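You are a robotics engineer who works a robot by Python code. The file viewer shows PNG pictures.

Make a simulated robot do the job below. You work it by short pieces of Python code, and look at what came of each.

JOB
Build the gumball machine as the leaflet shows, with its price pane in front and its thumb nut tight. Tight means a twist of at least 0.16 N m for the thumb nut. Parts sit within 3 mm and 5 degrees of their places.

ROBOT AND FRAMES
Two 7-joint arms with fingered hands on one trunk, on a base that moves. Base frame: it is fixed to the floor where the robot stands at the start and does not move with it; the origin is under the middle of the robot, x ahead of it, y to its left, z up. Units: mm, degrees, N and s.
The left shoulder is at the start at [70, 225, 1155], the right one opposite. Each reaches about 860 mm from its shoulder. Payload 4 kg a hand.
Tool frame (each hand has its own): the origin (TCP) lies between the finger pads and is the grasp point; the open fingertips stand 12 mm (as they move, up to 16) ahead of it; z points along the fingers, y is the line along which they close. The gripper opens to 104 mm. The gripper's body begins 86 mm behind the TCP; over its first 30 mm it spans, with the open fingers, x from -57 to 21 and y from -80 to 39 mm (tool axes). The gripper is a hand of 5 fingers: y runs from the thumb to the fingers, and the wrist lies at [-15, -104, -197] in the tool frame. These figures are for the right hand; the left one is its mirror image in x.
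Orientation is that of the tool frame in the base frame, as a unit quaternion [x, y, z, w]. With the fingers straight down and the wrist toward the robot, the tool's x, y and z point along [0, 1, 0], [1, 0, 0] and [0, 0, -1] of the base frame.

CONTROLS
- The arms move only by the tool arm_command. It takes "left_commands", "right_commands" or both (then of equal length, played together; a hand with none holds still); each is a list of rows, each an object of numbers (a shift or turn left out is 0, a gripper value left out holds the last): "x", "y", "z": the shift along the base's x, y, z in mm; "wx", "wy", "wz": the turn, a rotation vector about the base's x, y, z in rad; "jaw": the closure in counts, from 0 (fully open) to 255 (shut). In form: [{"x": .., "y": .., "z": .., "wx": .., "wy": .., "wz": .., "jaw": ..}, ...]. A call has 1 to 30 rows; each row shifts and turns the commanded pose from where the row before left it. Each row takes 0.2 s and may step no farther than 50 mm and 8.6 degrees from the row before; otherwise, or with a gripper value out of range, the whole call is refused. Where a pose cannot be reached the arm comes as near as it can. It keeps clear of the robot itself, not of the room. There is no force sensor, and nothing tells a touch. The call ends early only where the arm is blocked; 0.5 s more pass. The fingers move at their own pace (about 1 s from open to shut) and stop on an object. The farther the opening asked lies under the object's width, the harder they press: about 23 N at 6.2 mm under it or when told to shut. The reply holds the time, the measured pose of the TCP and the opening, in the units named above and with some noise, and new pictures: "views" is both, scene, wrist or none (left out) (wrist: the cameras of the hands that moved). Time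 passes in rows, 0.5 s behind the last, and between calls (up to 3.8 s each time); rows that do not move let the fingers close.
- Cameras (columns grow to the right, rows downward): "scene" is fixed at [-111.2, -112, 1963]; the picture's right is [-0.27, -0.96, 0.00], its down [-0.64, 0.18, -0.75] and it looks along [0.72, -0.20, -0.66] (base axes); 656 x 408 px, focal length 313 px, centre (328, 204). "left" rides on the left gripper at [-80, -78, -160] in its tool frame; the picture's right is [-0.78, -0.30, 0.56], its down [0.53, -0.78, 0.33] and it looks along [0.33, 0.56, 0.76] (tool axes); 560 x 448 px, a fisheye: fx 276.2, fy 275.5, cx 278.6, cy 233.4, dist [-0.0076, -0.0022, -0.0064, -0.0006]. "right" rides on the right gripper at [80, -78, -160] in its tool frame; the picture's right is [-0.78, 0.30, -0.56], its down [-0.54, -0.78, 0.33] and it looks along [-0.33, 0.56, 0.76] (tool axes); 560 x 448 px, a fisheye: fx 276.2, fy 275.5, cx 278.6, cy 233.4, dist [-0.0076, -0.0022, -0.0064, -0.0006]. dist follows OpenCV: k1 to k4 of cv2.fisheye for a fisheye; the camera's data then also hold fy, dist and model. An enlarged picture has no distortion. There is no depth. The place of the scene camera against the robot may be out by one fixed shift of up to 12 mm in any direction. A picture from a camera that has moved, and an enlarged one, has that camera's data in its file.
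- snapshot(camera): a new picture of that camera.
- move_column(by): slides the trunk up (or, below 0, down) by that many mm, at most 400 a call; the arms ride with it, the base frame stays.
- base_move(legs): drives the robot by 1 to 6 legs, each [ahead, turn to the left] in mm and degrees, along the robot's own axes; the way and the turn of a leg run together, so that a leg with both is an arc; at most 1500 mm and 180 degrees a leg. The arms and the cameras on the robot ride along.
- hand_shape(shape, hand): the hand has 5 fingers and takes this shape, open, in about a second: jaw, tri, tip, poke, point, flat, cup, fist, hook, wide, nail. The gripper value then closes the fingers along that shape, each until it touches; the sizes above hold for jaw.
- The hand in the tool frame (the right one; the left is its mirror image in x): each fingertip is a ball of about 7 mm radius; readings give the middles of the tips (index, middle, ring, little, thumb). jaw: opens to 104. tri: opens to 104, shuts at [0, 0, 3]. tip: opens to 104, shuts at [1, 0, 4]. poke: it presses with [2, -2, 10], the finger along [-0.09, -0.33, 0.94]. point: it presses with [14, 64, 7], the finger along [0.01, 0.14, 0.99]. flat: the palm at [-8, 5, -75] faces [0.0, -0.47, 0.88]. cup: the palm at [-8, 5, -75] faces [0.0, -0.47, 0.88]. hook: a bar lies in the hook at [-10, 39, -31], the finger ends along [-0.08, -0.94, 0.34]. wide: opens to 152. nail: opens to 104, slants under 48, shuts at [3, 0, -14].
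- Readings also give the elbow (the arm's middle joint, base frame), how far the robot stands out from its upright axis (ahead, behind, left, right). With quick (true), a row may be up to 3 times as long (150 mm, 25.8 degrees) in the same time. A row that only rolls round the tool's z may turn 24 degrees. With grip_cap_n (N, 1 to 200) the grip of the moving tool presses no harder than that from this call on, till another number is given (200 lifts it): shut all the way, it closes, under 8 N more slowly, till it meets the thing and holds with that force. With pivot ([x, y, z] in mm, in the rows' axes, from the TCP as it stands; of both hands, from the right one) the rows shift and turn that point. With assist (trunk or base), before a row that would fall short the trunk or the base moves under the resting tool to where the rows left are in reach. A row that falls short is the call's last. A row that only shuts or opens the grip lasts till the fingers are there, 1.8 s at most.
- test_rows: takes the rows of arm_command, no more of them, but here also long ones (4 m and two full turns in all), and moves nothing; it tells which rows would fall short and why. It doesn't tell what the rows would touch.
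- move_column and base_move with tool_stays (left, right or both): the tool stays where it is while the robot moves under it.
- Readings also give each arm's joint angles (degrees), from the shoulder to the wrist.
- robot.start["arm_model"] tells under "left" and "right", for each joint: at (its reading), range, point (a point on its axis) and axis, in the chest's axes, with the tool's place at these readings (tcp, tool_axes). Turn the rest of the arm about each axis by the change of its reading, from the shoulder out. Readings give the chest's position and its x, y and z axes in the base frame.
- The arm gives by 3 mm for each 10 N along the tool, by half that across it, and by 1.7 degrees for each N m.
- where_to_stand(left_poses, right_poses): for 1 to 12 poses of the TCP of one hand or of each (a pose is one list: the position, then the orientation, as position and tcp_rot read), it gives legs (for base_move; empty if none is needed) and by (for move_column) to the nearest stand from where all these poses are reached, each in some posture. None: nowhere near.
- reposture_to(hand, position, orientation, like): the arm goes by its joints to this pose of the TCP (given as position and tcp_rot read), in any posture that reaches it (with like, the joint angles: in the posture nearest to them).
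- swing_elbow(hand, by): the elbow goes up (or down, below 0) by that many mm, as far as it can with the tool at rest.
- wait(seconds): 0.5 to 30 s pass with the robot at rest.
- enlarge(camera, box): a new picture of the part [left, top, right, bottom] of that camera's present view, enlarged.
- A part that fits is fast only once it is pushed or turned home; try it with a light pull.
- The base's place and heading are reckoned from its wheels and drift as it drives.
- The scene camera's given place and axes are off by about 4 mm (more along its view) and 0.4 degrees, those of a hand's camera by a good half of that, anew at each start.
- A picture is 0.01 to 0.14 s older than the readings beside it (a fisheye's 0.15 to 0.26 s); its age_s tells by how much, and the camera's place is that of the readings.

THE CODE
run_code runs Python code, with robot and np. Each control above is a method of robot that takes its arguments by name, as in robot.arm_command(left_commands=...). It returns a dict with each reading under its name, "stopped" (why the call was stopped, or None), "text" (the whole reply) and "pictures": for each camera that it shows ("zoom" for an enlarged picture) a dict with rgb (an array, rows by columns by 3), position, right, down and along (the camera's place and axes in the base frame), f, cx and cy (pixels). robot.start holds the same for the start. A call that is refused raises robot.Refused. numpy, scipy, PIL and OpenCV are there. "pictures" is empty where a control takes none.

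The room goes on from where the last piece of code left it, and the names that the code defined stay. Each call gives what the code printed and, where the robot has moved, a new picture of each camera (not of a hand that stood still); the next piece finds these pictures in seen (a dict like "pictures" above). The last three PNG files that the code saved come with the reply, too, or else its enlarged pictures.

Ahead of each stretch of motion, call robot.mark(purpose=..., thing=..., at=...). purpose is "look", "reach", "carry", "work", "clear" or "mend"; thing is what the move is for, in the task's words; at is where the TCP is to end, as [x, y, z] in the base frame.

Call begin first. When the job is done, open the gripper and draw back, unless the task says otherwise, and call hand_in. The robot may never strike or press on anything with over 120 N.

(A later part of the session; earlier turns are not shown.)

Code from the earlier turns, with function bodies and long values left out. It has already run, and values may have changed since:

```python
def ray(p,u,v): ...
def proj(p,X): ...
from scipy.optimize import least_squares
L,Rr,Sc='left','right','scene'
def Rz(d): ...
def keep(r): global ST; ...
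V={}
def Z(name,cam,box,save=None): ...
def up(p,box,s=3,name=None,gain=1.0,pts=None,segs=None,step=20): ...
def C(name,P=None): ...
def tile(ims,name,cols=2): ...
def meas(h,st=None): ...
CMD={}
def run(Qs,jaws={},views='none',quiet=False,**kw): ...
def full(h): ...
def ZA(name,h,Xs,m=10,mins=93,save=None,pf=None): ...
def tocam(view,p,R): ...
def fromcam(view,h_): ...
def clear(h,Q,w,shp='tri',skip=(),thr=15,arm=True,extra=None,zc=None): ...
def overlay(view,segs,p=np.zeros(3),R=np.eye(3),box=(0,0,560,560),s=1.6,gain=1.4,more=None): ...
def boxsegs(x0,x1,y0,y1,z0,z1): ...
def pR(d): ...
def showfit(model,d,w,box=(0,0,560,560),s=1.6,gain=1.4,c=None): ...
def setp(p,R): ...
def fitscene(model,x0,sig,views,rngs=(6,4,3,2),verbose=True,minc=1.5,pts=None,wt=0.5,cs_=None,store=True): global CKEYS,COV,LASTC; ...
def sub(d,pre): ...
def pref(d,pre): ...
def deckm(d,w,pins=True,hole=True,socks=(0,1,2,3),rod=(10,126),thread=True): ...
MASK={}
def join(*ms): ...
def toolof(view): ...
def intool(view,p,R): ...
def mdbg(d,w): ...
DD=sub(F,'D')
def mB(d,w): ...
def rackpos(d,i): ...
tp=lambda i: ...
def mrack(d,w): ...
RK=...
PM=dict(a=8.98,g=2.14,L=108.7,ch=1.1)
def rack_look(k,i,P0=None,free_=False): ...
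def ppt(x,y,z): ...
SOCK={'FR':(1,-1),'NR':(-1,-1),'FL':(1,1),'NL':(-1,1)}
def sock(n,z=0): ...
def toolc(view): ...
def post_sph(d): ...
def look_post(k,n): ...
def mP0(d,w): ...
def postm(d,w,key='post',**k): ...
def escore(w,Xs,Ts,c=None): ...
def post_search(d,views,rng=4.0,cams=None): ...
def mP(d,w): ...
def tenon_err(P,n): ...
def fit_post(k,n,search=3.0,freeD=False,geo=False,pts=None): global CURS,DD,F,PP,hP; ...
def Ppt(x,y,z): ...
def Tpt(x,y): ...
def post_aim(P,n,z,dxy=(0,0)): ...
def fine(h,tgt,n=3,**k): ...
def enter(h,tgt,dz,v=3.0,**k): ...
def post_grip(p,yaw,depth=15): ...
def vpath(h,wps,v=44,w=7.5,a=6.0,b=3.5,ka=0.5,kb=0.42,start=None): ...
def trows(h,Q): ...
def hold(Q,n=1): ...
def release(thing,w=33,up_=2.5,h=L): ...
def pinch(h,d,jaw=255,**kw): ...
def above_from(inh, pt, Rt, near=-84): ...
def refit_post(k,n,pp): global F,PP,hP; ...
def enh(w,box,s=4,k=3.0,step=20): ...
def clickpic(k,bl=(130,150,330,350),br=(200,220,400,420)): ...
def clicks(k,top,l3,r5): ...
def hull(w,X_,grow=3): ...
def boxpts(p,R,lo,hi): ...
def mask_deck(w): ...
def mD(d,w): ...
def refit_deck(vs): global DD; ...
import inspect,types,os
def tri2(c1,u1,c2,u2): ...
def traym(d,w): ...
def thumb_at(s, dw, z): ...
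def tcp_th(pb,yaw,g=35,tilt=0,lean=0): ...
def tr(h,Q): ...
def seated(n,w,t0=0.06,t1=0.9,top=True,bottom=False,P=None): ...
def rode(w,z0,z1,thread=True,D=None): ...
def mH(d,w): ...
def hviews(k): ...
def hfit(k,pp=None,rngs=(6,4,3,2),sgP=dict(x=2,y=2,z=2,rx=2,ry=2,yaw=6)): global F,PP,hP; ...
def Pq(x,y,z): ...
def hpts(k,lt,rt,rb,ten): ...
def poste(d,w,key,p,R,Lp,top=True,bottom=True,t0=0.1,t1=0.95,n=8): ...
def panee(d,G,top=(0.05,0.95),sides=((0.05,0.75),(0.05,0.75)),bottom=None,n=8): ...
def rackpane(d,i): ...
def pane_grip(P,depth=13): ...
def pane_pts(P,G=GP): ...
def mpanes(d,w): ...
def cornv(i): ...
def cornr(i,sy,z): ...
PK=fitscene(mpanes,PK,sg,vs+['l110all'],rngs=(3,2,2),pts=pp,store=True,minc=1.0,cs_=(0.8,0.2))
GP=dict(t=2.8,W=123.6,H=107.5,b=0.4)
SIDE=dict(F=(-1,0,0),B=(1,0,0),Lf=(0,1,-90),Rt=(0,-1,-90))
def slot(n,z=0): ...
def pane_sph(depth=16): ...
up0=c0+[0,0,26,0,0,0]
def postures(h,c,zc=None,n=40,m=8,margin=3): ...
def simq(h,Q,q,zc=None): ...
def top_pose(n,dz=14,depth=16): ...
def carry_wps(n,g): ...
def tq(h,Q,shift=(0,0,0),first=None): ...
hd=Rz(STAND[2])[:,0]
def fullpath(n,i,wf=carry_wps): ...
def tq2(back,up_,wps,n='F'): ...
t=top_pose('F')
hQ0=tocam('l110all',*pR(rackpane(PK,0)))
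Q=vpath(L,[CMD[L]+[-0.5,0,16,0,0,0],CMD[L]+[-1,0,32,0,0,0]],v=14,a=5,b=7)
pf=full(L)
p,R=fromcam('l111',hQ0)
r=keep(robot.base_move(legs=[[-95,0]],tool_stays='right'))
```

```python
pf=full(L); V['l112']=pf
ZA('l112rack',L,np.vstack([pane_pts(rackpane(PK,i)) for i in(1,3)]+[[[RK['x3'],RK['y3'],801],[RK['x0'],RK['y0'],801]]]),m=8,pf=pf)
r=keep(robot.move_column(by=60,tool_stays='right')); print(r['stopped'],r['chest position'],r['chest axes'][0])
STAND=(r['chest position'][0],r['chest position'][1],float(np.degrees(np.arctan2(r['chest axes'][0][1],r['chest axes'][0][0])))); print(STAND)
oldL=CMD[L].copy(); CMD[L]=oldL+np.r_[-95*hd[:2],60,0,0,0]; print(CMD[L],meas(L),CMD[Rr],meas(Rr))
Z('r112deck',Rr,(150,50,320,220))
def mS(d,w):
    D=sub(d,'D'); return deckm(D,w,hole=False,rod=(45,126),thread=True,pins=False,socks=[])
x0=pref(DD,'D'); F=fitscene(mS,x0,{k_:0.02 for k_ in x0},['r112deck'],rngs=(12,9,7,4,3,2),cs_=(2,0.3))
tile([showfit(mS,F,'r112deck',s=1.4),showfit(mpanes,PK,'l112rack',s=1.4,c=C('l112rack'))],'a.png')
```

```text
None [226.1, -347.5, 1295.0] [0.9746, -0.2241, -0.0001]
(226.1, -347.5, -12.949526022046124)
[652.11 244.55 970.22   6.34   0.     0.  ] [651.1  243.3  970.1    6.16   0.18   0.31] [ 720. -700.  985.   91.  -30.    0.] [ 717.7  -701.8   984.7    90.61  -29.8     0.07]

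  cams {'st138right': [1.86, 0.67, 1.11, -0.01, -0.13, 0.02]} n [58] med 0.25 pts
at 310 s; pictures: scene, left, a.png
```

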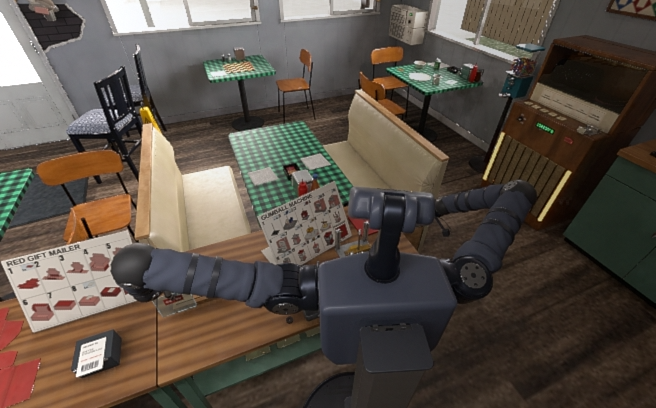

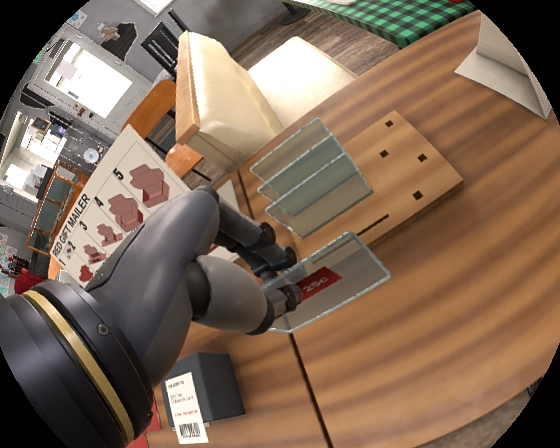

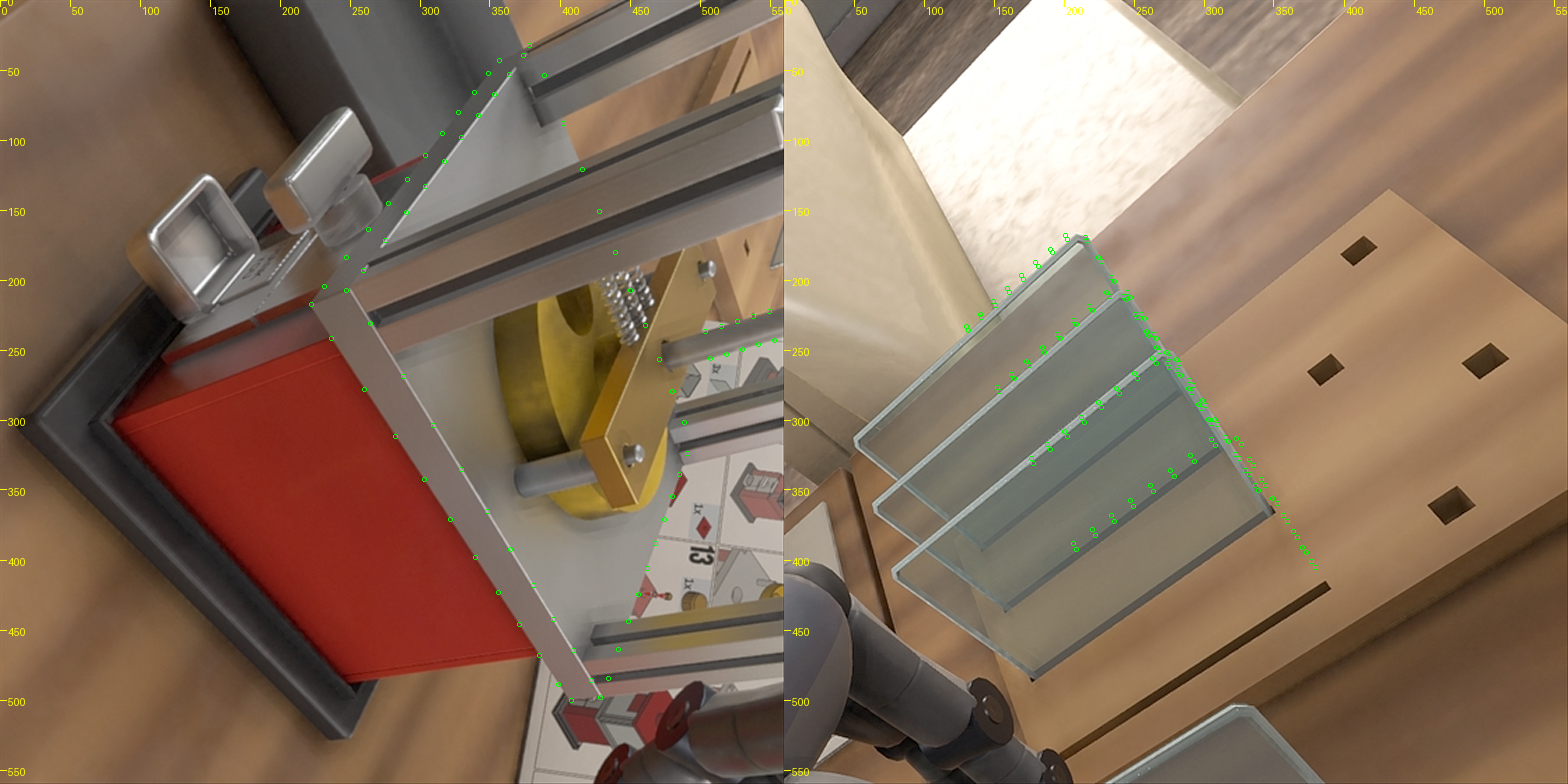

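```python
pf=full(L); V['l113']=pf; p,R=fromcam('l113',hQ0); ZA('l113pane',L,pane_pts(setp(p,R)),m=10,pf=pf)
print(ST['left_fingertips'],ST['left_gripper_width'])
tile([overlay(w,boxsegs(-1.4,1.4,-61.8,61.8,-107.5,0),*fromcam(w,hQ0),s=1.5,gain=1.2) for w in('l111pane','l113pane')],'a.png')
```

```text
[[-9.7, 5.1, 4.1], [7.9, 4.8, 4.1], [25.3, -4.3, -65.7], [37.0, -5.6, -71.1], [-0.9, -7.9, 1.9]] 0.1
at 310 s; pictures: a.png
```

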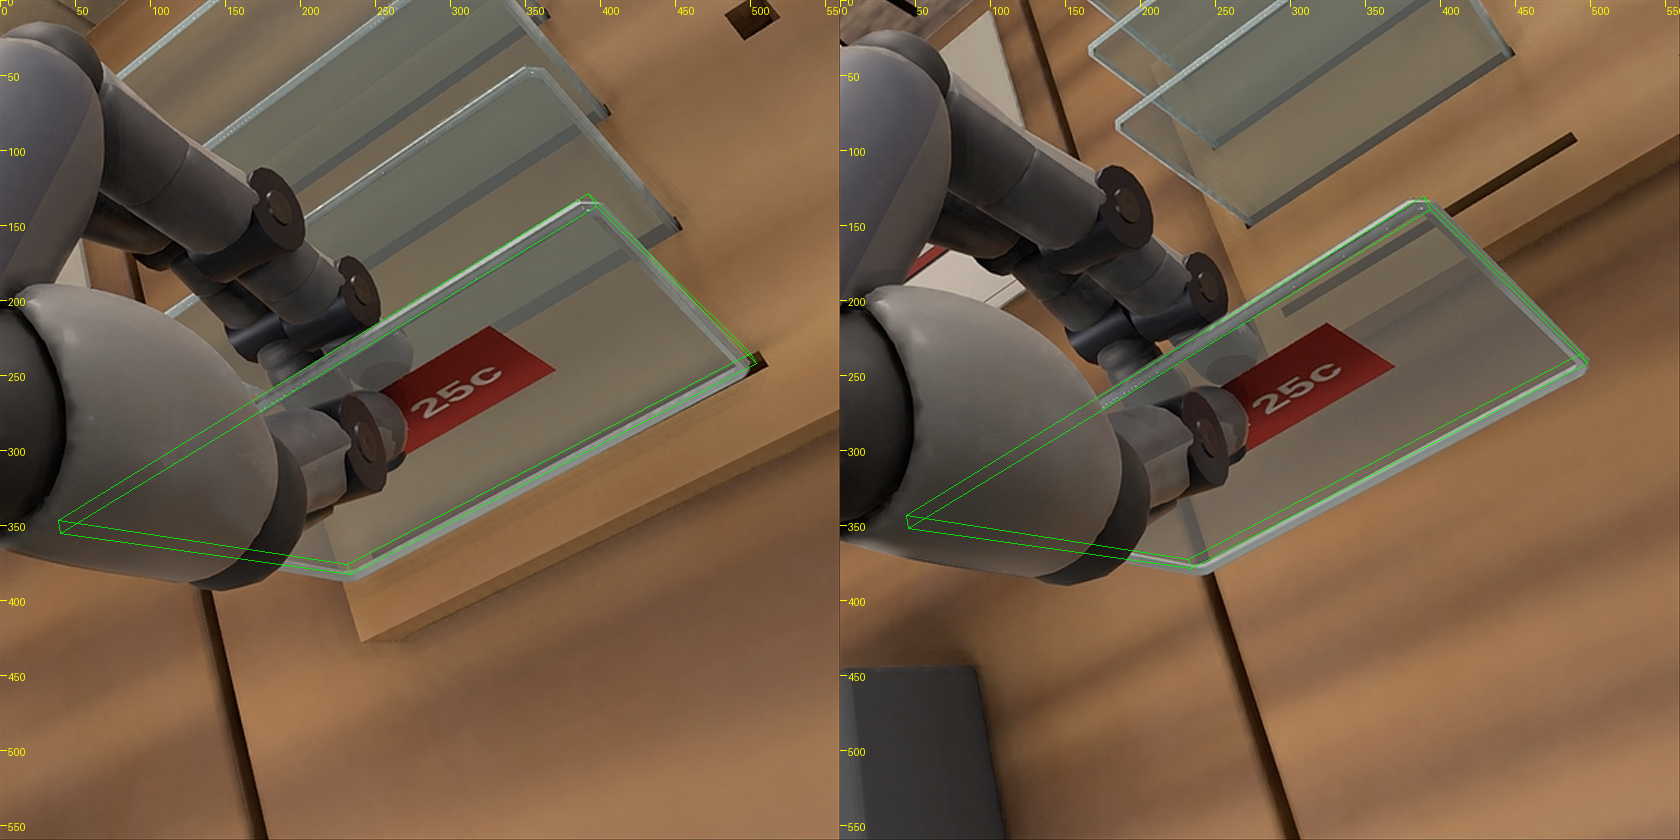

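```python
def mQ(d,w):
    Pq_=sub(d,'Q'); G=dict(GP,**{k:Pq_[k] for k in('t','W','H') if k in Pq_})
    return panee(Pq_,G,top=(0.05,0.42),sides=((0.07,0.93),(0.72,0.92)),bottom=(0.05,0.95),n=10)
def Qc_(sy,z): return lambda d:(lambda P:(lambda p,R:p+R@np.array([0,sy*(P.get('W',GP['W'])/2-0.4),-0.4 if z==0 else -P.get('H',GP['H'])+0.4]))(*pR(P)))(sub(d,'Q'))
def inhand_fit(w,h0,pp=None,geo=False,rngs=(6,4,3,2),show=True):
    x0=pref(dict(setp(*fromcam(w,h0)),t=GP['t'],W=GP['W'],H=GP['H']),'Q'); sg=pref(dict(x=1.5,y=1.5,z=1.5,rx=1.5,ry=2.5,yaw=1.5,t=.3 if geo else .01,W=.01,H=1 if geo else .01),'Q')
    F=x0
    if pp: F=fitscene(mQ,x0,sg,[],rngs=(0,),pts=pp,store=False,verbose=False,cs_=(.01,.01))
    F=fitscene(mQ,F,sg,[w],rngs=rngs,pts=pp,store=False,minc=1.0,cs_=(.01,.01)); P=sub(F,'Q'); ih=intool(w,*pR(P))
    print('in tool',ih[0].round(1),'bottom',(ih[0]+ih[1]@[0,0,-P['H']]).round(1),'y axis',ih[1][:,1].round(3))
    if show: showfit(mQ,F,w,s=1.6,gain=1.2).save('a.png')
    return P,tocam(w,*pR(P))
QP,hQ=inhand_fit('l113pane',hQ0,[('l113pane',Qc_(-1,0),(390,132)),('l113pane',Qc_(-1,1),(499,245)),('l113pane',Qc_(1,1),(240,381))],geo=True,rngs=(4,3,2))
```

```text
Qx=652.96±0.49 Qy=242.40±0.26 Qz=985.63±0.93 Qrx=-0.14±0.19 Qry=2.94±0.27 Qyaw=6.55±0.18 Qt=3.04±0.19 QH=108.94±0.88
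  cams {'st138left': [-0.0, -0.0, -0.0, -0.0, 0.0, -0.0]} n [64] med 0.42 pts [ 0.1  0.8 -0.  -0.6 -0.4  0.3]
in tool [  0.5   0.2 -13.7] bottom [ 1.2 -6.1 95.1] y axis [ 1.   -0.   -0.01]
at 310 s; pictures: a.png
```

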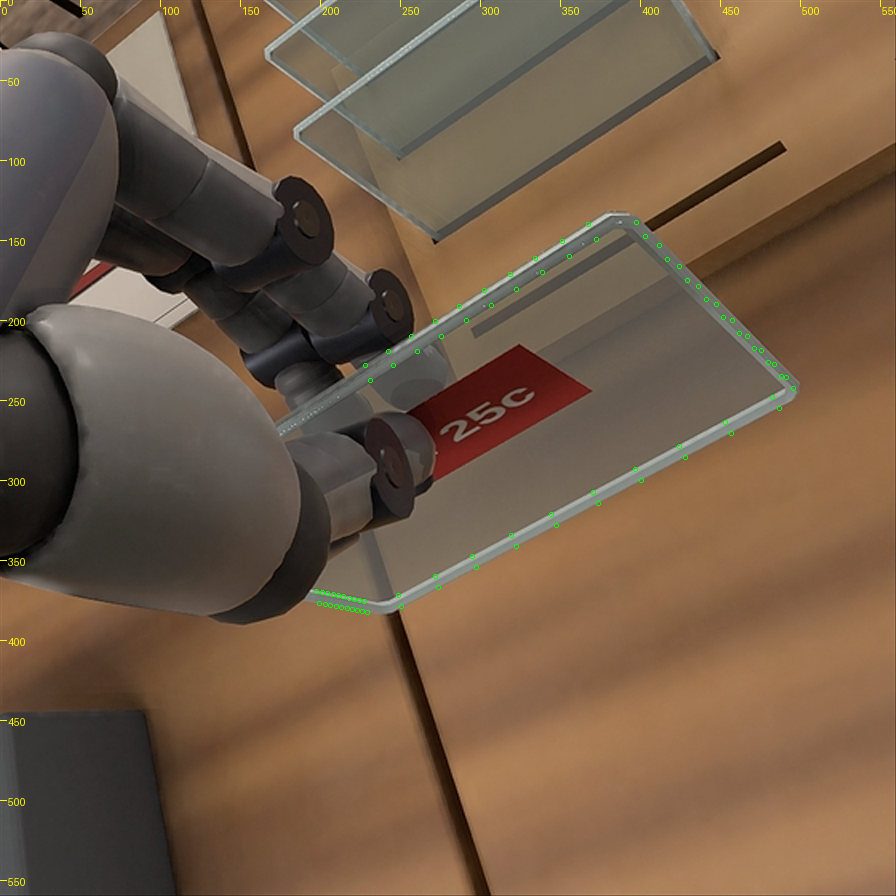

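```python
GP=dict(t=3.0,W=123.6,H=108.0,b=0.4)
def slotR(n): return Rz(DD['yaw']+SIDE[n][2])
ihQ=intool('l113pane',*pR(QP))
t=above_from(ihQ,slot('F',109+14+108),slotR('F'),near=5); t[5]*=0.75; t[0]-=0.0; print(t)
wF=[[680,60,992,2,0,0],[690,-150,1040,-3,0,0],[660,-300,1115,0,0,-1],[630,-410,1150,3,0,-2],t+[1,12,9,0,0,0],t]
Qc=vpath(L,wF,v=44,a=12,b=4); clear(L,Qc,3,extra=pane_sph(),thr=40)
if tq(L,np.vstack([Qc,[t-[0,0,z,0,0,0] for z in(60,123)]]))=='ok':
    r=run({L:hold(Qc,2)}); print(r['left_fingertips'])
def qviews(k,n):
    pf=full(L); V['tmp']=pf; p,R=fromcam('tmp',hQ); X_=pane_pts(setp(p,R)); tops=np.array([sock(s,109) for s in SOCK])
    ZA(f'l{k}pane',L,X_,m=10,pf=pf); ZA(f'l{k}m',L,np.vstack([tops,[sock(s,0) for s in SOCK]]),m=10,pf=pf)
    pf=full(Rr); ZA(f'r{k}pane',Rr,X_,m=10,pf=pf); Z(f'r{k}deck',Rr,(150,50,320,220)); ZA(f'r{k}m',Rr,np.vstack([tops,[sock(s,30) for s in SOCK]]),m=8,pf=pf)
def qshow(k,ws=('l%spane','l%sm','r%spane','r%sm')):
    p,R=fromcam(f'l{k}pane',hQ); more=[[sock(s,109)+Rz(5)@np.array([a*9,b*9,0]) for a,b in[(1,1),(1,-1),(-1,-1),(-1,1),(1,1)]] for s in SOCK]
    tile([overlay(w%k,boxsegs(-1.5,1.5,-61.8,61.8,-108,0),p,R,s=1.45,gain=1.2,more=more) for w in ws],'a.png',cols=2)
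qviews(114,'F'); qshow(114)
```

```text
[ 619.79 -489.88 1137.89    4.74    0.36    2.48]
clear: held/pNL 18@22, held/pNR 18@22
left at [ 619.5 -491.  1138.     4.6    0.4    2.6] err [-0.3 -1.1  0.1 -0.1  0.1  0.1] w 0.1 q [ 107.    3.  -97.  115.   72. -102.  127.] elb [ 650. -219. 1393.] zc 1297.4
[[-9.7, 5.1, 4.1], [7.9, 4.8, 4.1], [25.3, -4.3, -65.7], [37.0, -5.6, -71.1], [-0.9, -7.9, 1.9]]
at 315 s; pictures: scene, left, a.png
```

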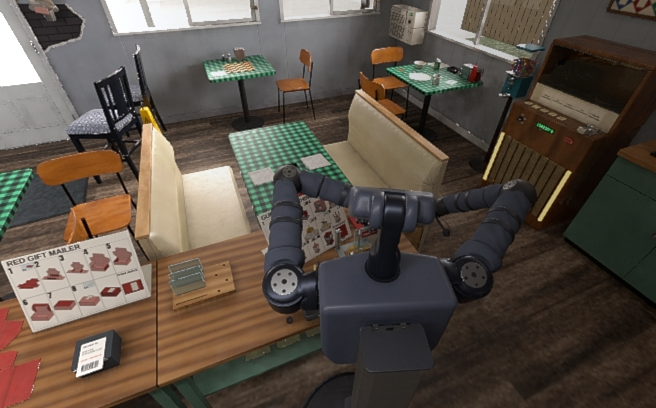

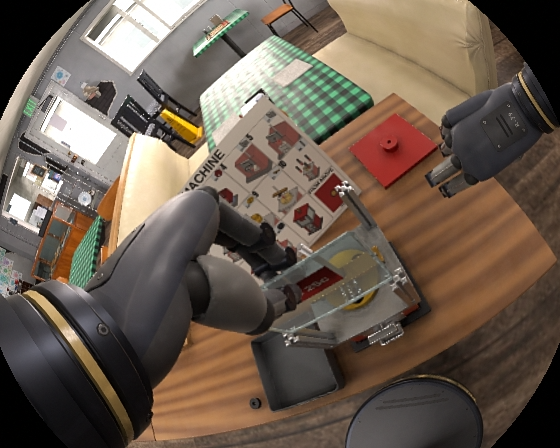

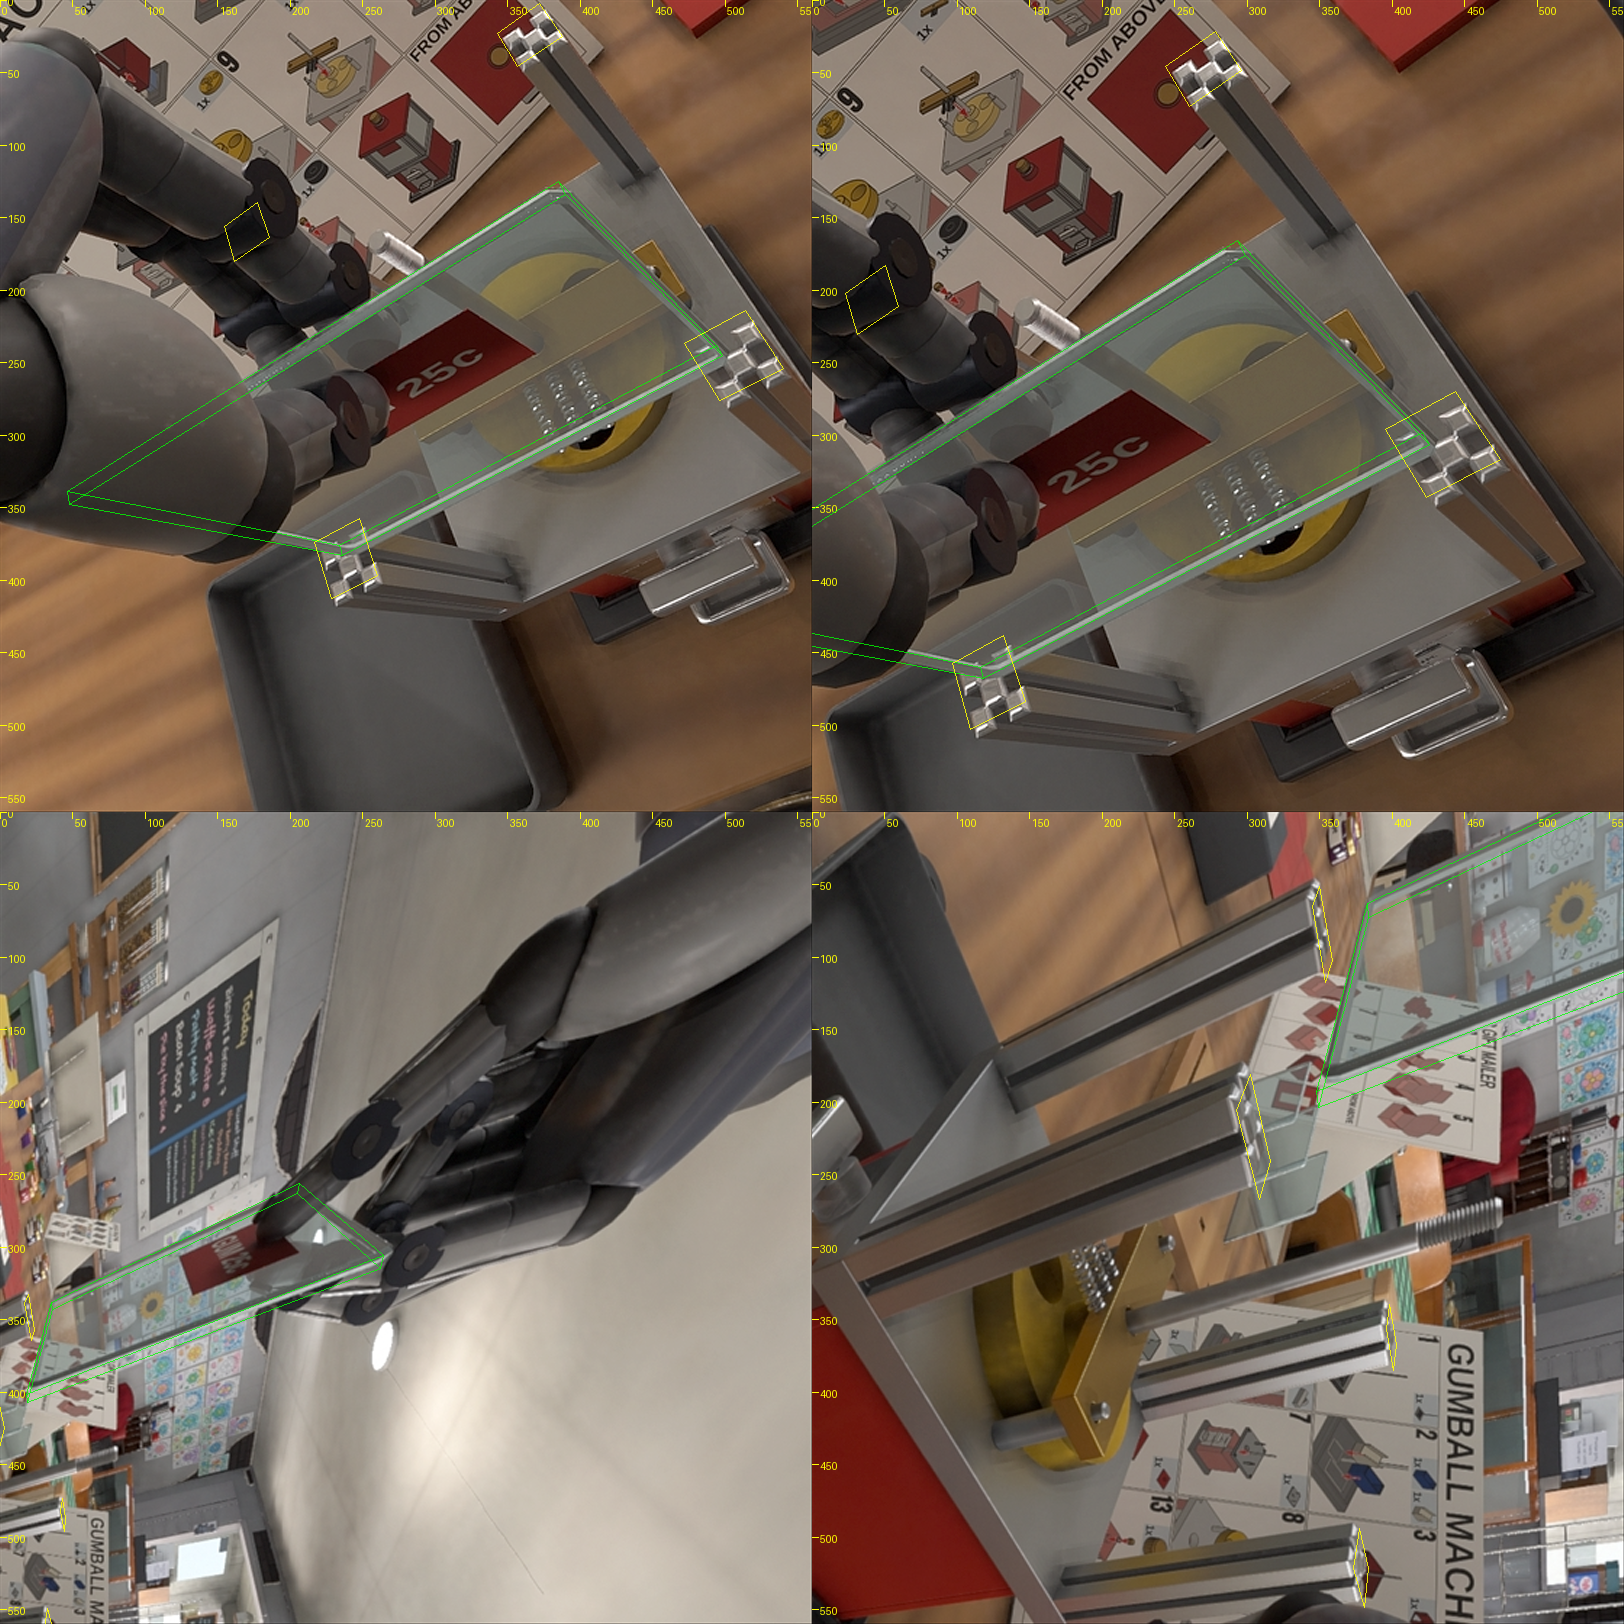

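```python
HPOLY=[(3,285),(85,282),(140,222),(200,183),(222,186),(277,220),(300,253),(300,264),(303,285),(305,305),(267,337),(215,331),(188,326),(158,387),(150,440),(60,400)]
def handmask(w,pf):
    pts=[(lambda o,d:o+150*d)(*ray(pf,u,v)) for u,v in HPOLY]; U=proj(V[w],np.array(pts)); MASK[w]=[np.clip(U,-3000,3000).tolist()]
def postP(d,n):
    D=sub(d,'D'); p,R=pR(D); sx,sy=SOCK[n]; b=p+R@[sx*D['q']+d.get(n+'x',0),sy*D['q']+d.get(n+'y',0),0]
    P=dict(PM,rx=d.get(n+'rx',0),ry=d.get(n+'ry',0),yaw=D['yaw']+d.get(n+'w',0),x=0,y=0,z=0); t=b+pR(P)[1]@[0,0,PM['L']]
    return dict(P,x=t[0],y=t[1],z=t[2])
PS_={n+k:0. for n in SOCK for k in('x','y','rx','ry','w')}
PSG={n+k:s for n in SOCK for k,s in(('x',.3),('y',.3),('rx',.15),('ry',.15),('w',1.0))}
QV={}   # per view: which parts of the pane to use
def mG(d,w):
    D=sub(d,'D'); Qd=sub(d,'Q')
    if w.endswith('deck'): return deckm(D,w,hole=False,rod=(45,126),thread=True,pins=False,socks=[])
    if w.endswith('pane'):
        G=dict(GP,**{k:Qd[k] for k in('t','W','H') if k in Qd})
        return panee(Qd,G,n=10,**QV.get(w,dict(top=(0.05,0.42),sides=((0.07,0.93),(0.72,0.92)),bottom=(0.05,0.95)) if w[0]=='l' else dict(top=[(0.05,0.3),(0.7,0.95)],sides=((0.07,0.93),(0.07,0.93)),bottom=(0.05,0.95))))
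    parts=[seated(n,w,t0=0.04,t1=0.9,P=postP(d,n)) for n in SOCK]
    if w[0]=='l': parts.append(deckm(D,w,hole=False,rod=None,thread=False,pins=False,socks=[]))
    else: parts.append(rode(w,45,126,D=D))
    return join(*parts)
def qviews(k,n):
    pf=full(L); V['tmp']=pf; p,R=fromcam('tmp',hQ); X_=pane_pts(setp(p,R)); tops=np.array([sock(s,109) for s in SOCK])
    ZA(f'l{k}pane',L,X_,m=10,pf=pf); ZA(f'l{k}m',L,np.vstack([tops,[sock(s,0) for s in SOCK]]),m=10,pf=pf); handmask(f'l{k}m',pf); handmask(f'l{k}pane',pf)
    pf=full(Rr); ZA(f'r{k}pane',Rr,X_,m=6,pf=pf); Z(f'r{k}deck',Rr,(150,50,320,220)); ZA(f'r{k}m',Rr,np.vstack([tops,[sock(s,30) for s in SOCK]]),m=8,pf=pf)
def grooves(n,d=None):
    d=d or {**pref(DD,'D'),**PS_}; a,b={'F':('NR','NL'),'B':('FR','FL'),'Lf':('NL','FL'),'Rt':('NR','FR')}[n]
    pa,pb=pR(postP(d,a))[0],pR(postP(d,b))[0]; return pa,pb
def slotpose(n):
    pa,pb=grooves(n); u=(pb-pa); yaw=np.degrees(np.arctan2(u[1],u[0]))-90; return (pa+pb)/2,Rz(yaw),yaw
def qerr(P,n):
    m,Rs,yaw=slotpose(n); p,R=pR(P); H=P.get('H',GP['H']); e=[Rs.T@(p+R@[0,sy*GP['W']/2,-H]-m)-[0,sy*GP['W']/2,0] for sy in(-1,1)]; tl=Rs.T@R[:,2]
    print('bottom corners - groove tops (normal, along, z):',np.round(e[0],2),np.round(e[1],2),'lean n/along deg',np.degrees(tl[:2]).round(2)); return np.mean(e,0)
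def qfit(k,n,pp=None,rngs=(6,4,3,2),sq=1.0,geo=False,posts=False,deck=False,hint=None):
    global F,QP,hQ,PS_,DD
    vs=[f'l{k}pane',f'l{k}m',f'r{k}pane',f'r{k}m',f'r{k}deck']
    x0={**pref(DD,'D'),**PS_}; sg={k_:0.02 for k_ in x0}
    if posts: sg.update(PSG)
    if deck: sg.update(pref(dict(x=1,y=1,yaw=.7),'D'))
    F=fitscene(mG,x0,sg,[vs[1],vs[3],vs[4]],rngs=(10,7,5,3,2),cs_=(1.5,0.3),verbose=posts or deck); DD=sub(F,'D'); PS_={k_:F[k_] for k_ in PS_}
    Q0=dict(setp(*fromcam(vs[0],hint or hQ)),t=GP['t'],W=GP['W'],H=GP['H'])
    x0={**pref(DD,'D'),**PS_,**pref(Q0,'Q')}; sg={**{k_:0.02 for k_ in x0},**pref(dict(x=1.5*sq,y=1.5*sq,z=1.5*sq,rx=1.5*sq,ry=1.5*sq,yaw=1.5*sq),'Q')}
    if geo: sg.update(pref(dict(t=.3,W=1,H=1.5),'Q'))
    F=x0
    if pp: F=fitscene(mG,x0,sg,[],rngs=(0,),pts=pp,store=False,verbose=False,cs_=(0.3,0.06)) if False else x0
    F=fitscene(mG,F,sg,vs,rngs=rngs,minc=1.0,pts=pp,cs_=(1.5,0.3)); QP=sub(F,'Q'); hQ=tocam(vs[0],*pR(QP)); e=qerr(QP,n); ih=intool(vs[0],*pR(QP)); print('in tool',ih[0].round(1),(ih[0]+ih[1]@[0,0,-GP['H']]).round(1))
    tile([showfit(mG,F,w,s=1.45,gain=1.2) for w in vs[:4]],'a.png',cols=2)
    return e
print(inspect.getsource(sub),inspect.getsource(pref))
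pf=V['tmp']; handmask('l114m',pf); handmask('l114pane',pf)
e=qfit(114,'F',posts=True,geo=True,rngs=(7,5,3,2))
```

```text
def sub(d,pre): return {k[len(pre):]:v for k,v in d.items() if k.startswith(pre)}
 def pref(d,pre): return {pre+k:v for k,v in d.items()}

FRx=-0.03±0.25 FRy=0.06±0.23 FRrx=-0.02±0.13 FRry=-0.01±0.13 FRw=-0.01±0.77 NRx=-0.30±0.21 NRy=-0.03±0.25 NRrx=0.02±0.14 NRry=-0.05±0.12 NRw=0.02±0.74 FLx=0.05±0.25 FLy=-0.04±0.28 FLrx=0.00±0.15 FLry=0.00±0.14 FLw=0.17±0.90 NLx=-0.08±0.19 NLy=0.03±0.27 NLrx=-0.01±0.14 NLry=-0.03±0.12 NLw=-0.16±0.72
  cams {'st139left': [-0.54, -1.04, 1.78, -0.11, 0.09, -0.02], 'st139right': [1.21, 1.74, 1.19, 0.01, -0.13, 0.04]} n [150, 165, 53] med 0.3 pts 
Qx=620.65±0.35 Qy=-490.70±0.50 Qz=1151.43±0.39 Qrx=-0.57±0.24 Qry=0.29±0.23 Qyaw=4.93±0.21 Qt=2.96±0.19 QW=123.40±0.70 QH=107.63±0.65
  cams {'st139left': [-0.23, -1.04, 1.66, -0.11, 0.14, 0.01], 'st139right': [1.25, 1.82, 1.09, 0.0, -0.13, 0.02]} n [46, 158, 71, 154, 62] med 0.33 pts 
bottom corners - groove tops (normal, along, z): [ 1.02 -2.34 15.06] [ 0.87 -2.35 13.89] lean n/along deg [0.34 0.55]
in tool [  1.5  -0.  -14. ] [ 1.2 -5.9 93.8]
at 315 s; pictures: a.png
```

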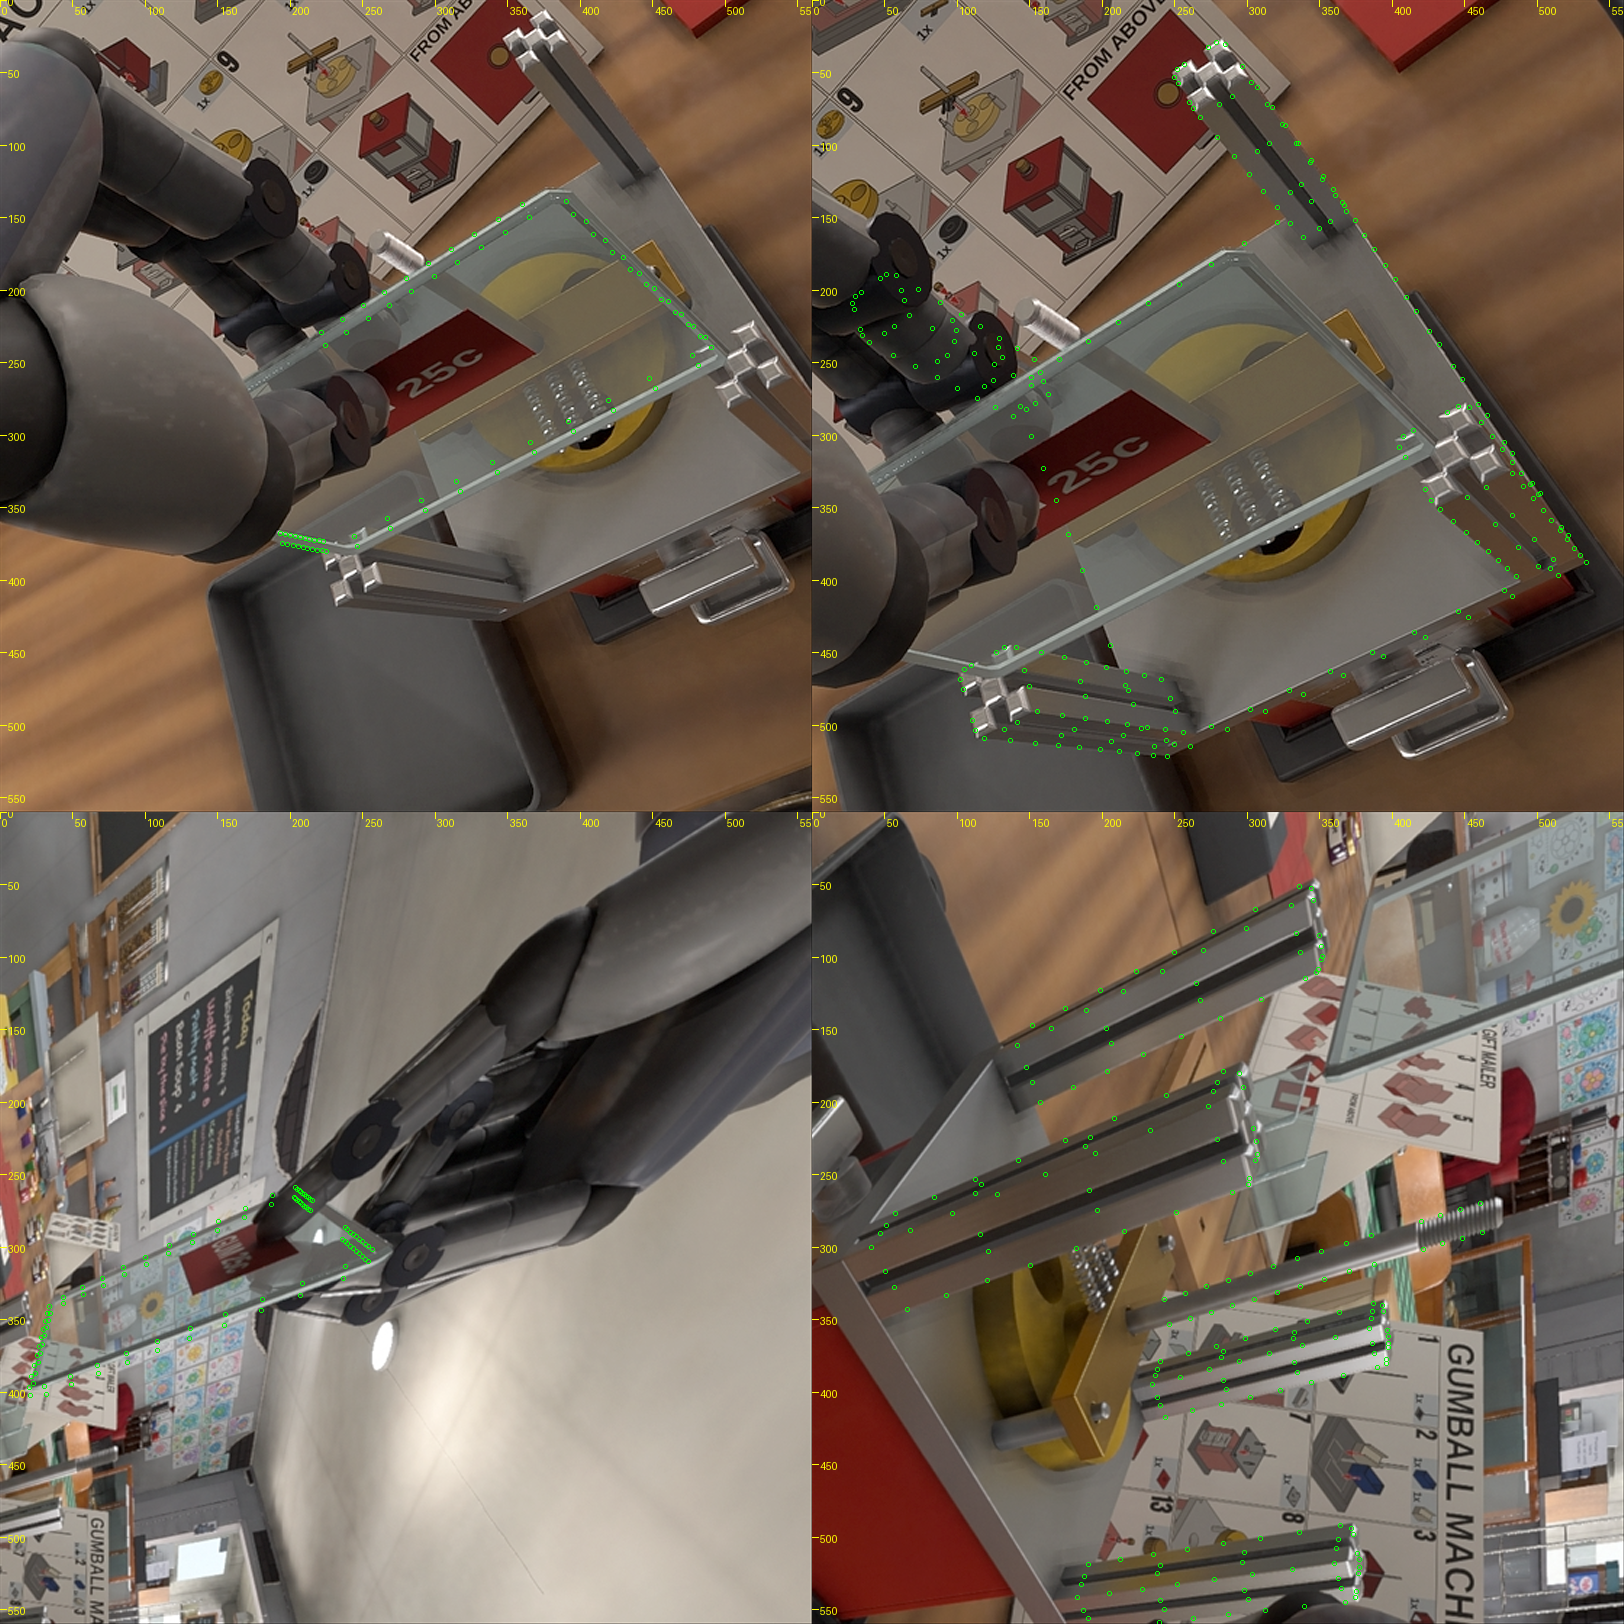

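```python
def qcorn(k,P=None,s=5,hw=40):
    P=P or QP; ims=[]
    for w,l in((f'r{k}m',[(-1,1),(1,1)]),(f'r{k}pane',[(-1,0),(1,0)]),(f'l{k}pane',[(-1,0),(-1,1),(1,1)])):
        for sy,z in l:
            u=proj(C(w),Qc_(sy,z)(pref(P,'Q'))); b=(int(u[0])-hw,int(u[1])-hw,int(u[0])+hw,int(u[1])+hw); ims.append(up(V[w],b,s,gain=1.3,step=10,pts=[u])); print(w,sy,z,u.round(1))
    tile(ims,'a.png',cols=4)
qcorn(114)
```

```text
r114m -1 1 [350.5 196.6]
r114m 1 1 [381.8  69.4]
r114pane -1 0 [259.3 309.3]
r114pane 1 0 [201.6 260.8]
l114pane -1 0 [382.2 133. ]
l114pane -1 1 [493.7 241.2]
l114pane 1 1 [235.1 379. ]
at 315 s; pictures: a.png
```

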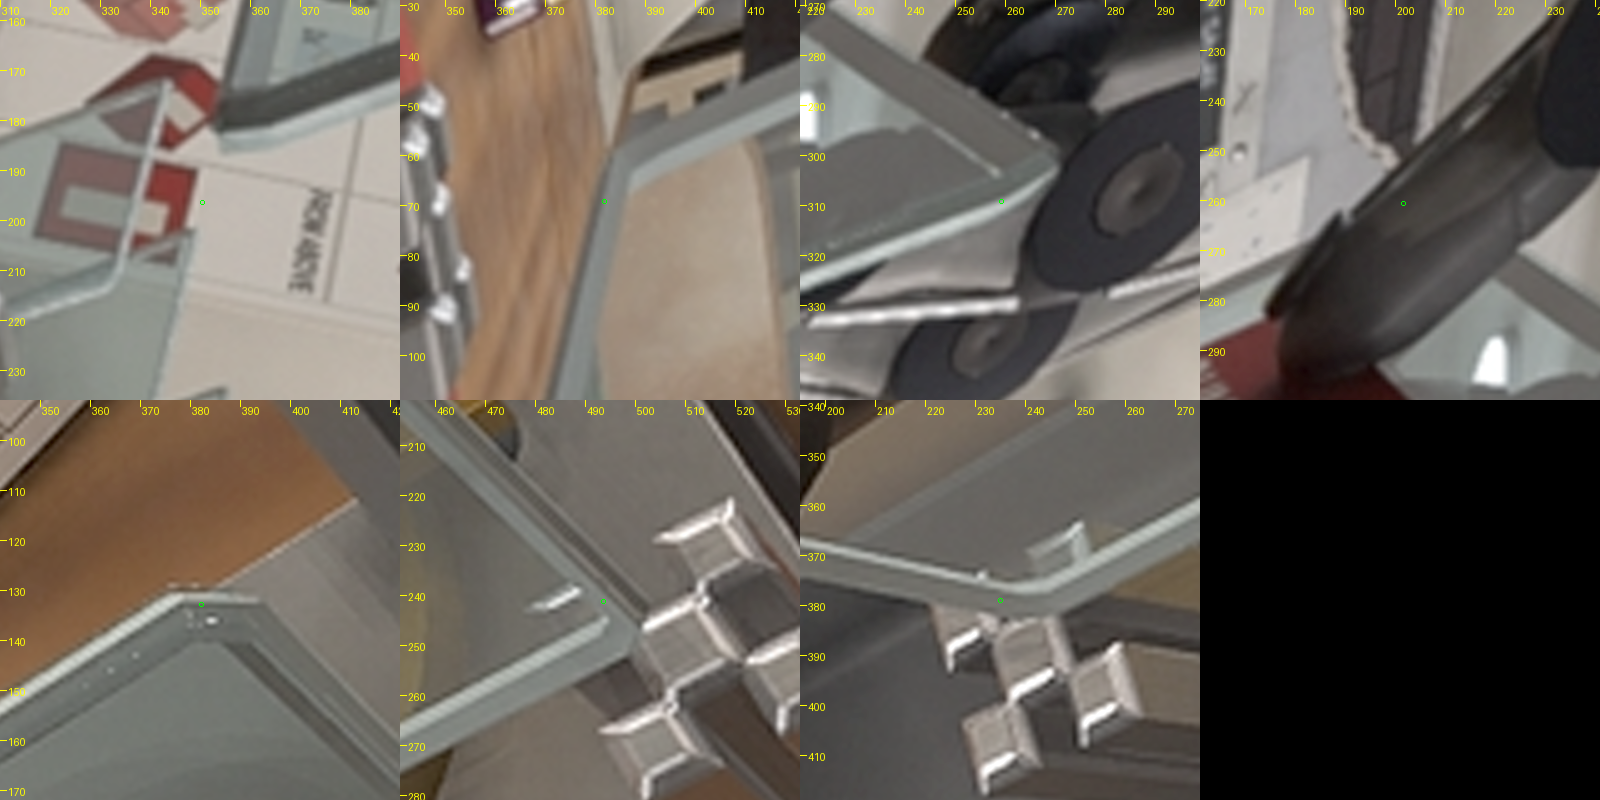

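```python
_mG=mG
def mG(d,w):
    E=_mG(d,w)
    if w[0]=='r' and w.endswith('m') and 'Qx' in d:
        Qd=sub(d,'Q'); G=dict(GP,**{k:Qd[k] for k in('t','W','H') if k in Qd}); E=join(E,panee(Qd,G,n=10,**QV.get(w,dict(top=None,sides=((0.5,0.95),(0.5,0.95)),bottom=(0.05,0.95)))))
    return E
def ptsfit(P0,pp,sg):
    keys=list(sg); cams={w:C(w) for w,_,_ in pp}
    def f(x):
        d=pref(dict(P0,**dict(zip(keys,x))),'Q'); return np.r_[np.concatenate([proj(cams[w],fn(d))-uv for w,fn,uv in pp]),(x-[P0[k] for k in keys])/[sg[k] for k in keys]]
    s=least_squares(f,[P0[k] for k in keys],loss='soft_l1'); print('pts',s.fun[:2*len(pp)].round(1)); return dict(P0,**dict(zip(keys,s.x)))
def qfit(k,n,pp=None,rngs=(4,3,2),sq=1.0,geo=False,posts=False,deck=False,hint=None,cam=True):
    global F,QP,hQ,PS_,DD
    vs=[f'l{k}pane',f'l{k}m',f'r{k}pane',f'r{k}m',f'r{k}deck']
    x0={**pref(DD,'D'),**PS_}; sg={k_:0.02 for k_ in x0}
    if posts: sg.update(PSG)
    if deck: sg.update(pref(dict(x=1,y=1,yaw=.7),'D'))
    if cam: F=fitscene(mG,x0,sg,[vs[1],vs[3],vs[4]],rngs=(10,7,5,3,2),cs_=(1.5,0.3),verbose=posts or deck); DD=sub(F,'D'); PS_={k_:F[k_] for k_ in PS_}
    Q0=dict(setp(*fromcam(vs[0],hint or hQ)),t=GP['t'],W=GP['W'],H=GP['H'])
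    if pp: Q0=ptsfit(Q0,pp,dict(x=4,y=4,z=4,rx=3,ry=3,yaw=3))
    x0={**pref(DD,'D'),**PS_,**pref(Q0,'Q')}; sg={**{k_:0.02 for k_ in x0},**pref(dict(x=1.5*sq,y=1.5*sq,z=1.5*sq,rx=1.0*sq,ry=1.0*sq,yaw=1.0*sq),'Q')}
    if geo: sg.update(pref(dict(t=.3,W=1.5,H=1.5),'Q'))
    F=fitscene(mG,x0,sg,vs,rngs=rngs,minc=1.0,pts=pp,cs_=(1.5,0.3)); QP=sub(F,'Q'); hQ=tocam(vs[0],*pR(QP)); e=qerr(QP,n); ih=intool(vs[0],*pR(QP)); print('in tool',ih[0].round(1),(ih[0]+ih[1]@[0,0,-GP['H']]).round(1))
    tile([showfit(mG,F,w,s=1.45,gain=1.2) for w in vs[:4]],'a.png',cols=2)
    return e
def qpts(k,l): return [(w%k,Qc_(sy,z),uv) for (w,sy,z),uv in zip([('r%sm',-1,1),('r%sm',1,1),('r%spane',-1,0),('r%spane',1,0),('l%spane',-1,0),('l%spane',-1,1),('l%spane',1,1)],l) if uv]
e=qfit(114,'F',qpts(114,[(353,181),(385,63),(266,304),None,(385,131),(501,246),(240,381)]),geo=True,cam=False)
```

```text
pts [-0.1  1.  -0.7  0.2  1.4  0.1 -0.1 -0.1  0.6  1.3 -3.3  0.6]
Qx=620.35±0.30 Qy=-492.40±0.42 Qz=1152.85±0.34 Qrx=-0.89±0.15 Qry=1.66±0.13 Qyaw=4.08±0.13 Qt=2.84±0.18 QW=122.19±0.50 QH=107.41±0.31
  cams {'st139left': [-0.12, -0.61, 1.41, -0.19, 0.15, -0.04], 'st139right': [1.7, 1.87, 1.12, 0.0, -0.06, 0.07]} n [57, 152, 71, 177, 61] med 0.36 pts [ 0.4  0.4 -0.7 -0.2  0.5 -0.5  0.3  0.2  0.5  0.5 -0.3 -0.2]
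bottom corners - groove tops (normal, along, z): [-2.93 -4.37 16.99] [-1.27 -4.39 15.33] lean n/along deg [1.73 0.74]
in tool [ -0.2  -0.1 -15.3] [-0.9 -8.7 92.3]
at 315 s; pictures: a.png
```

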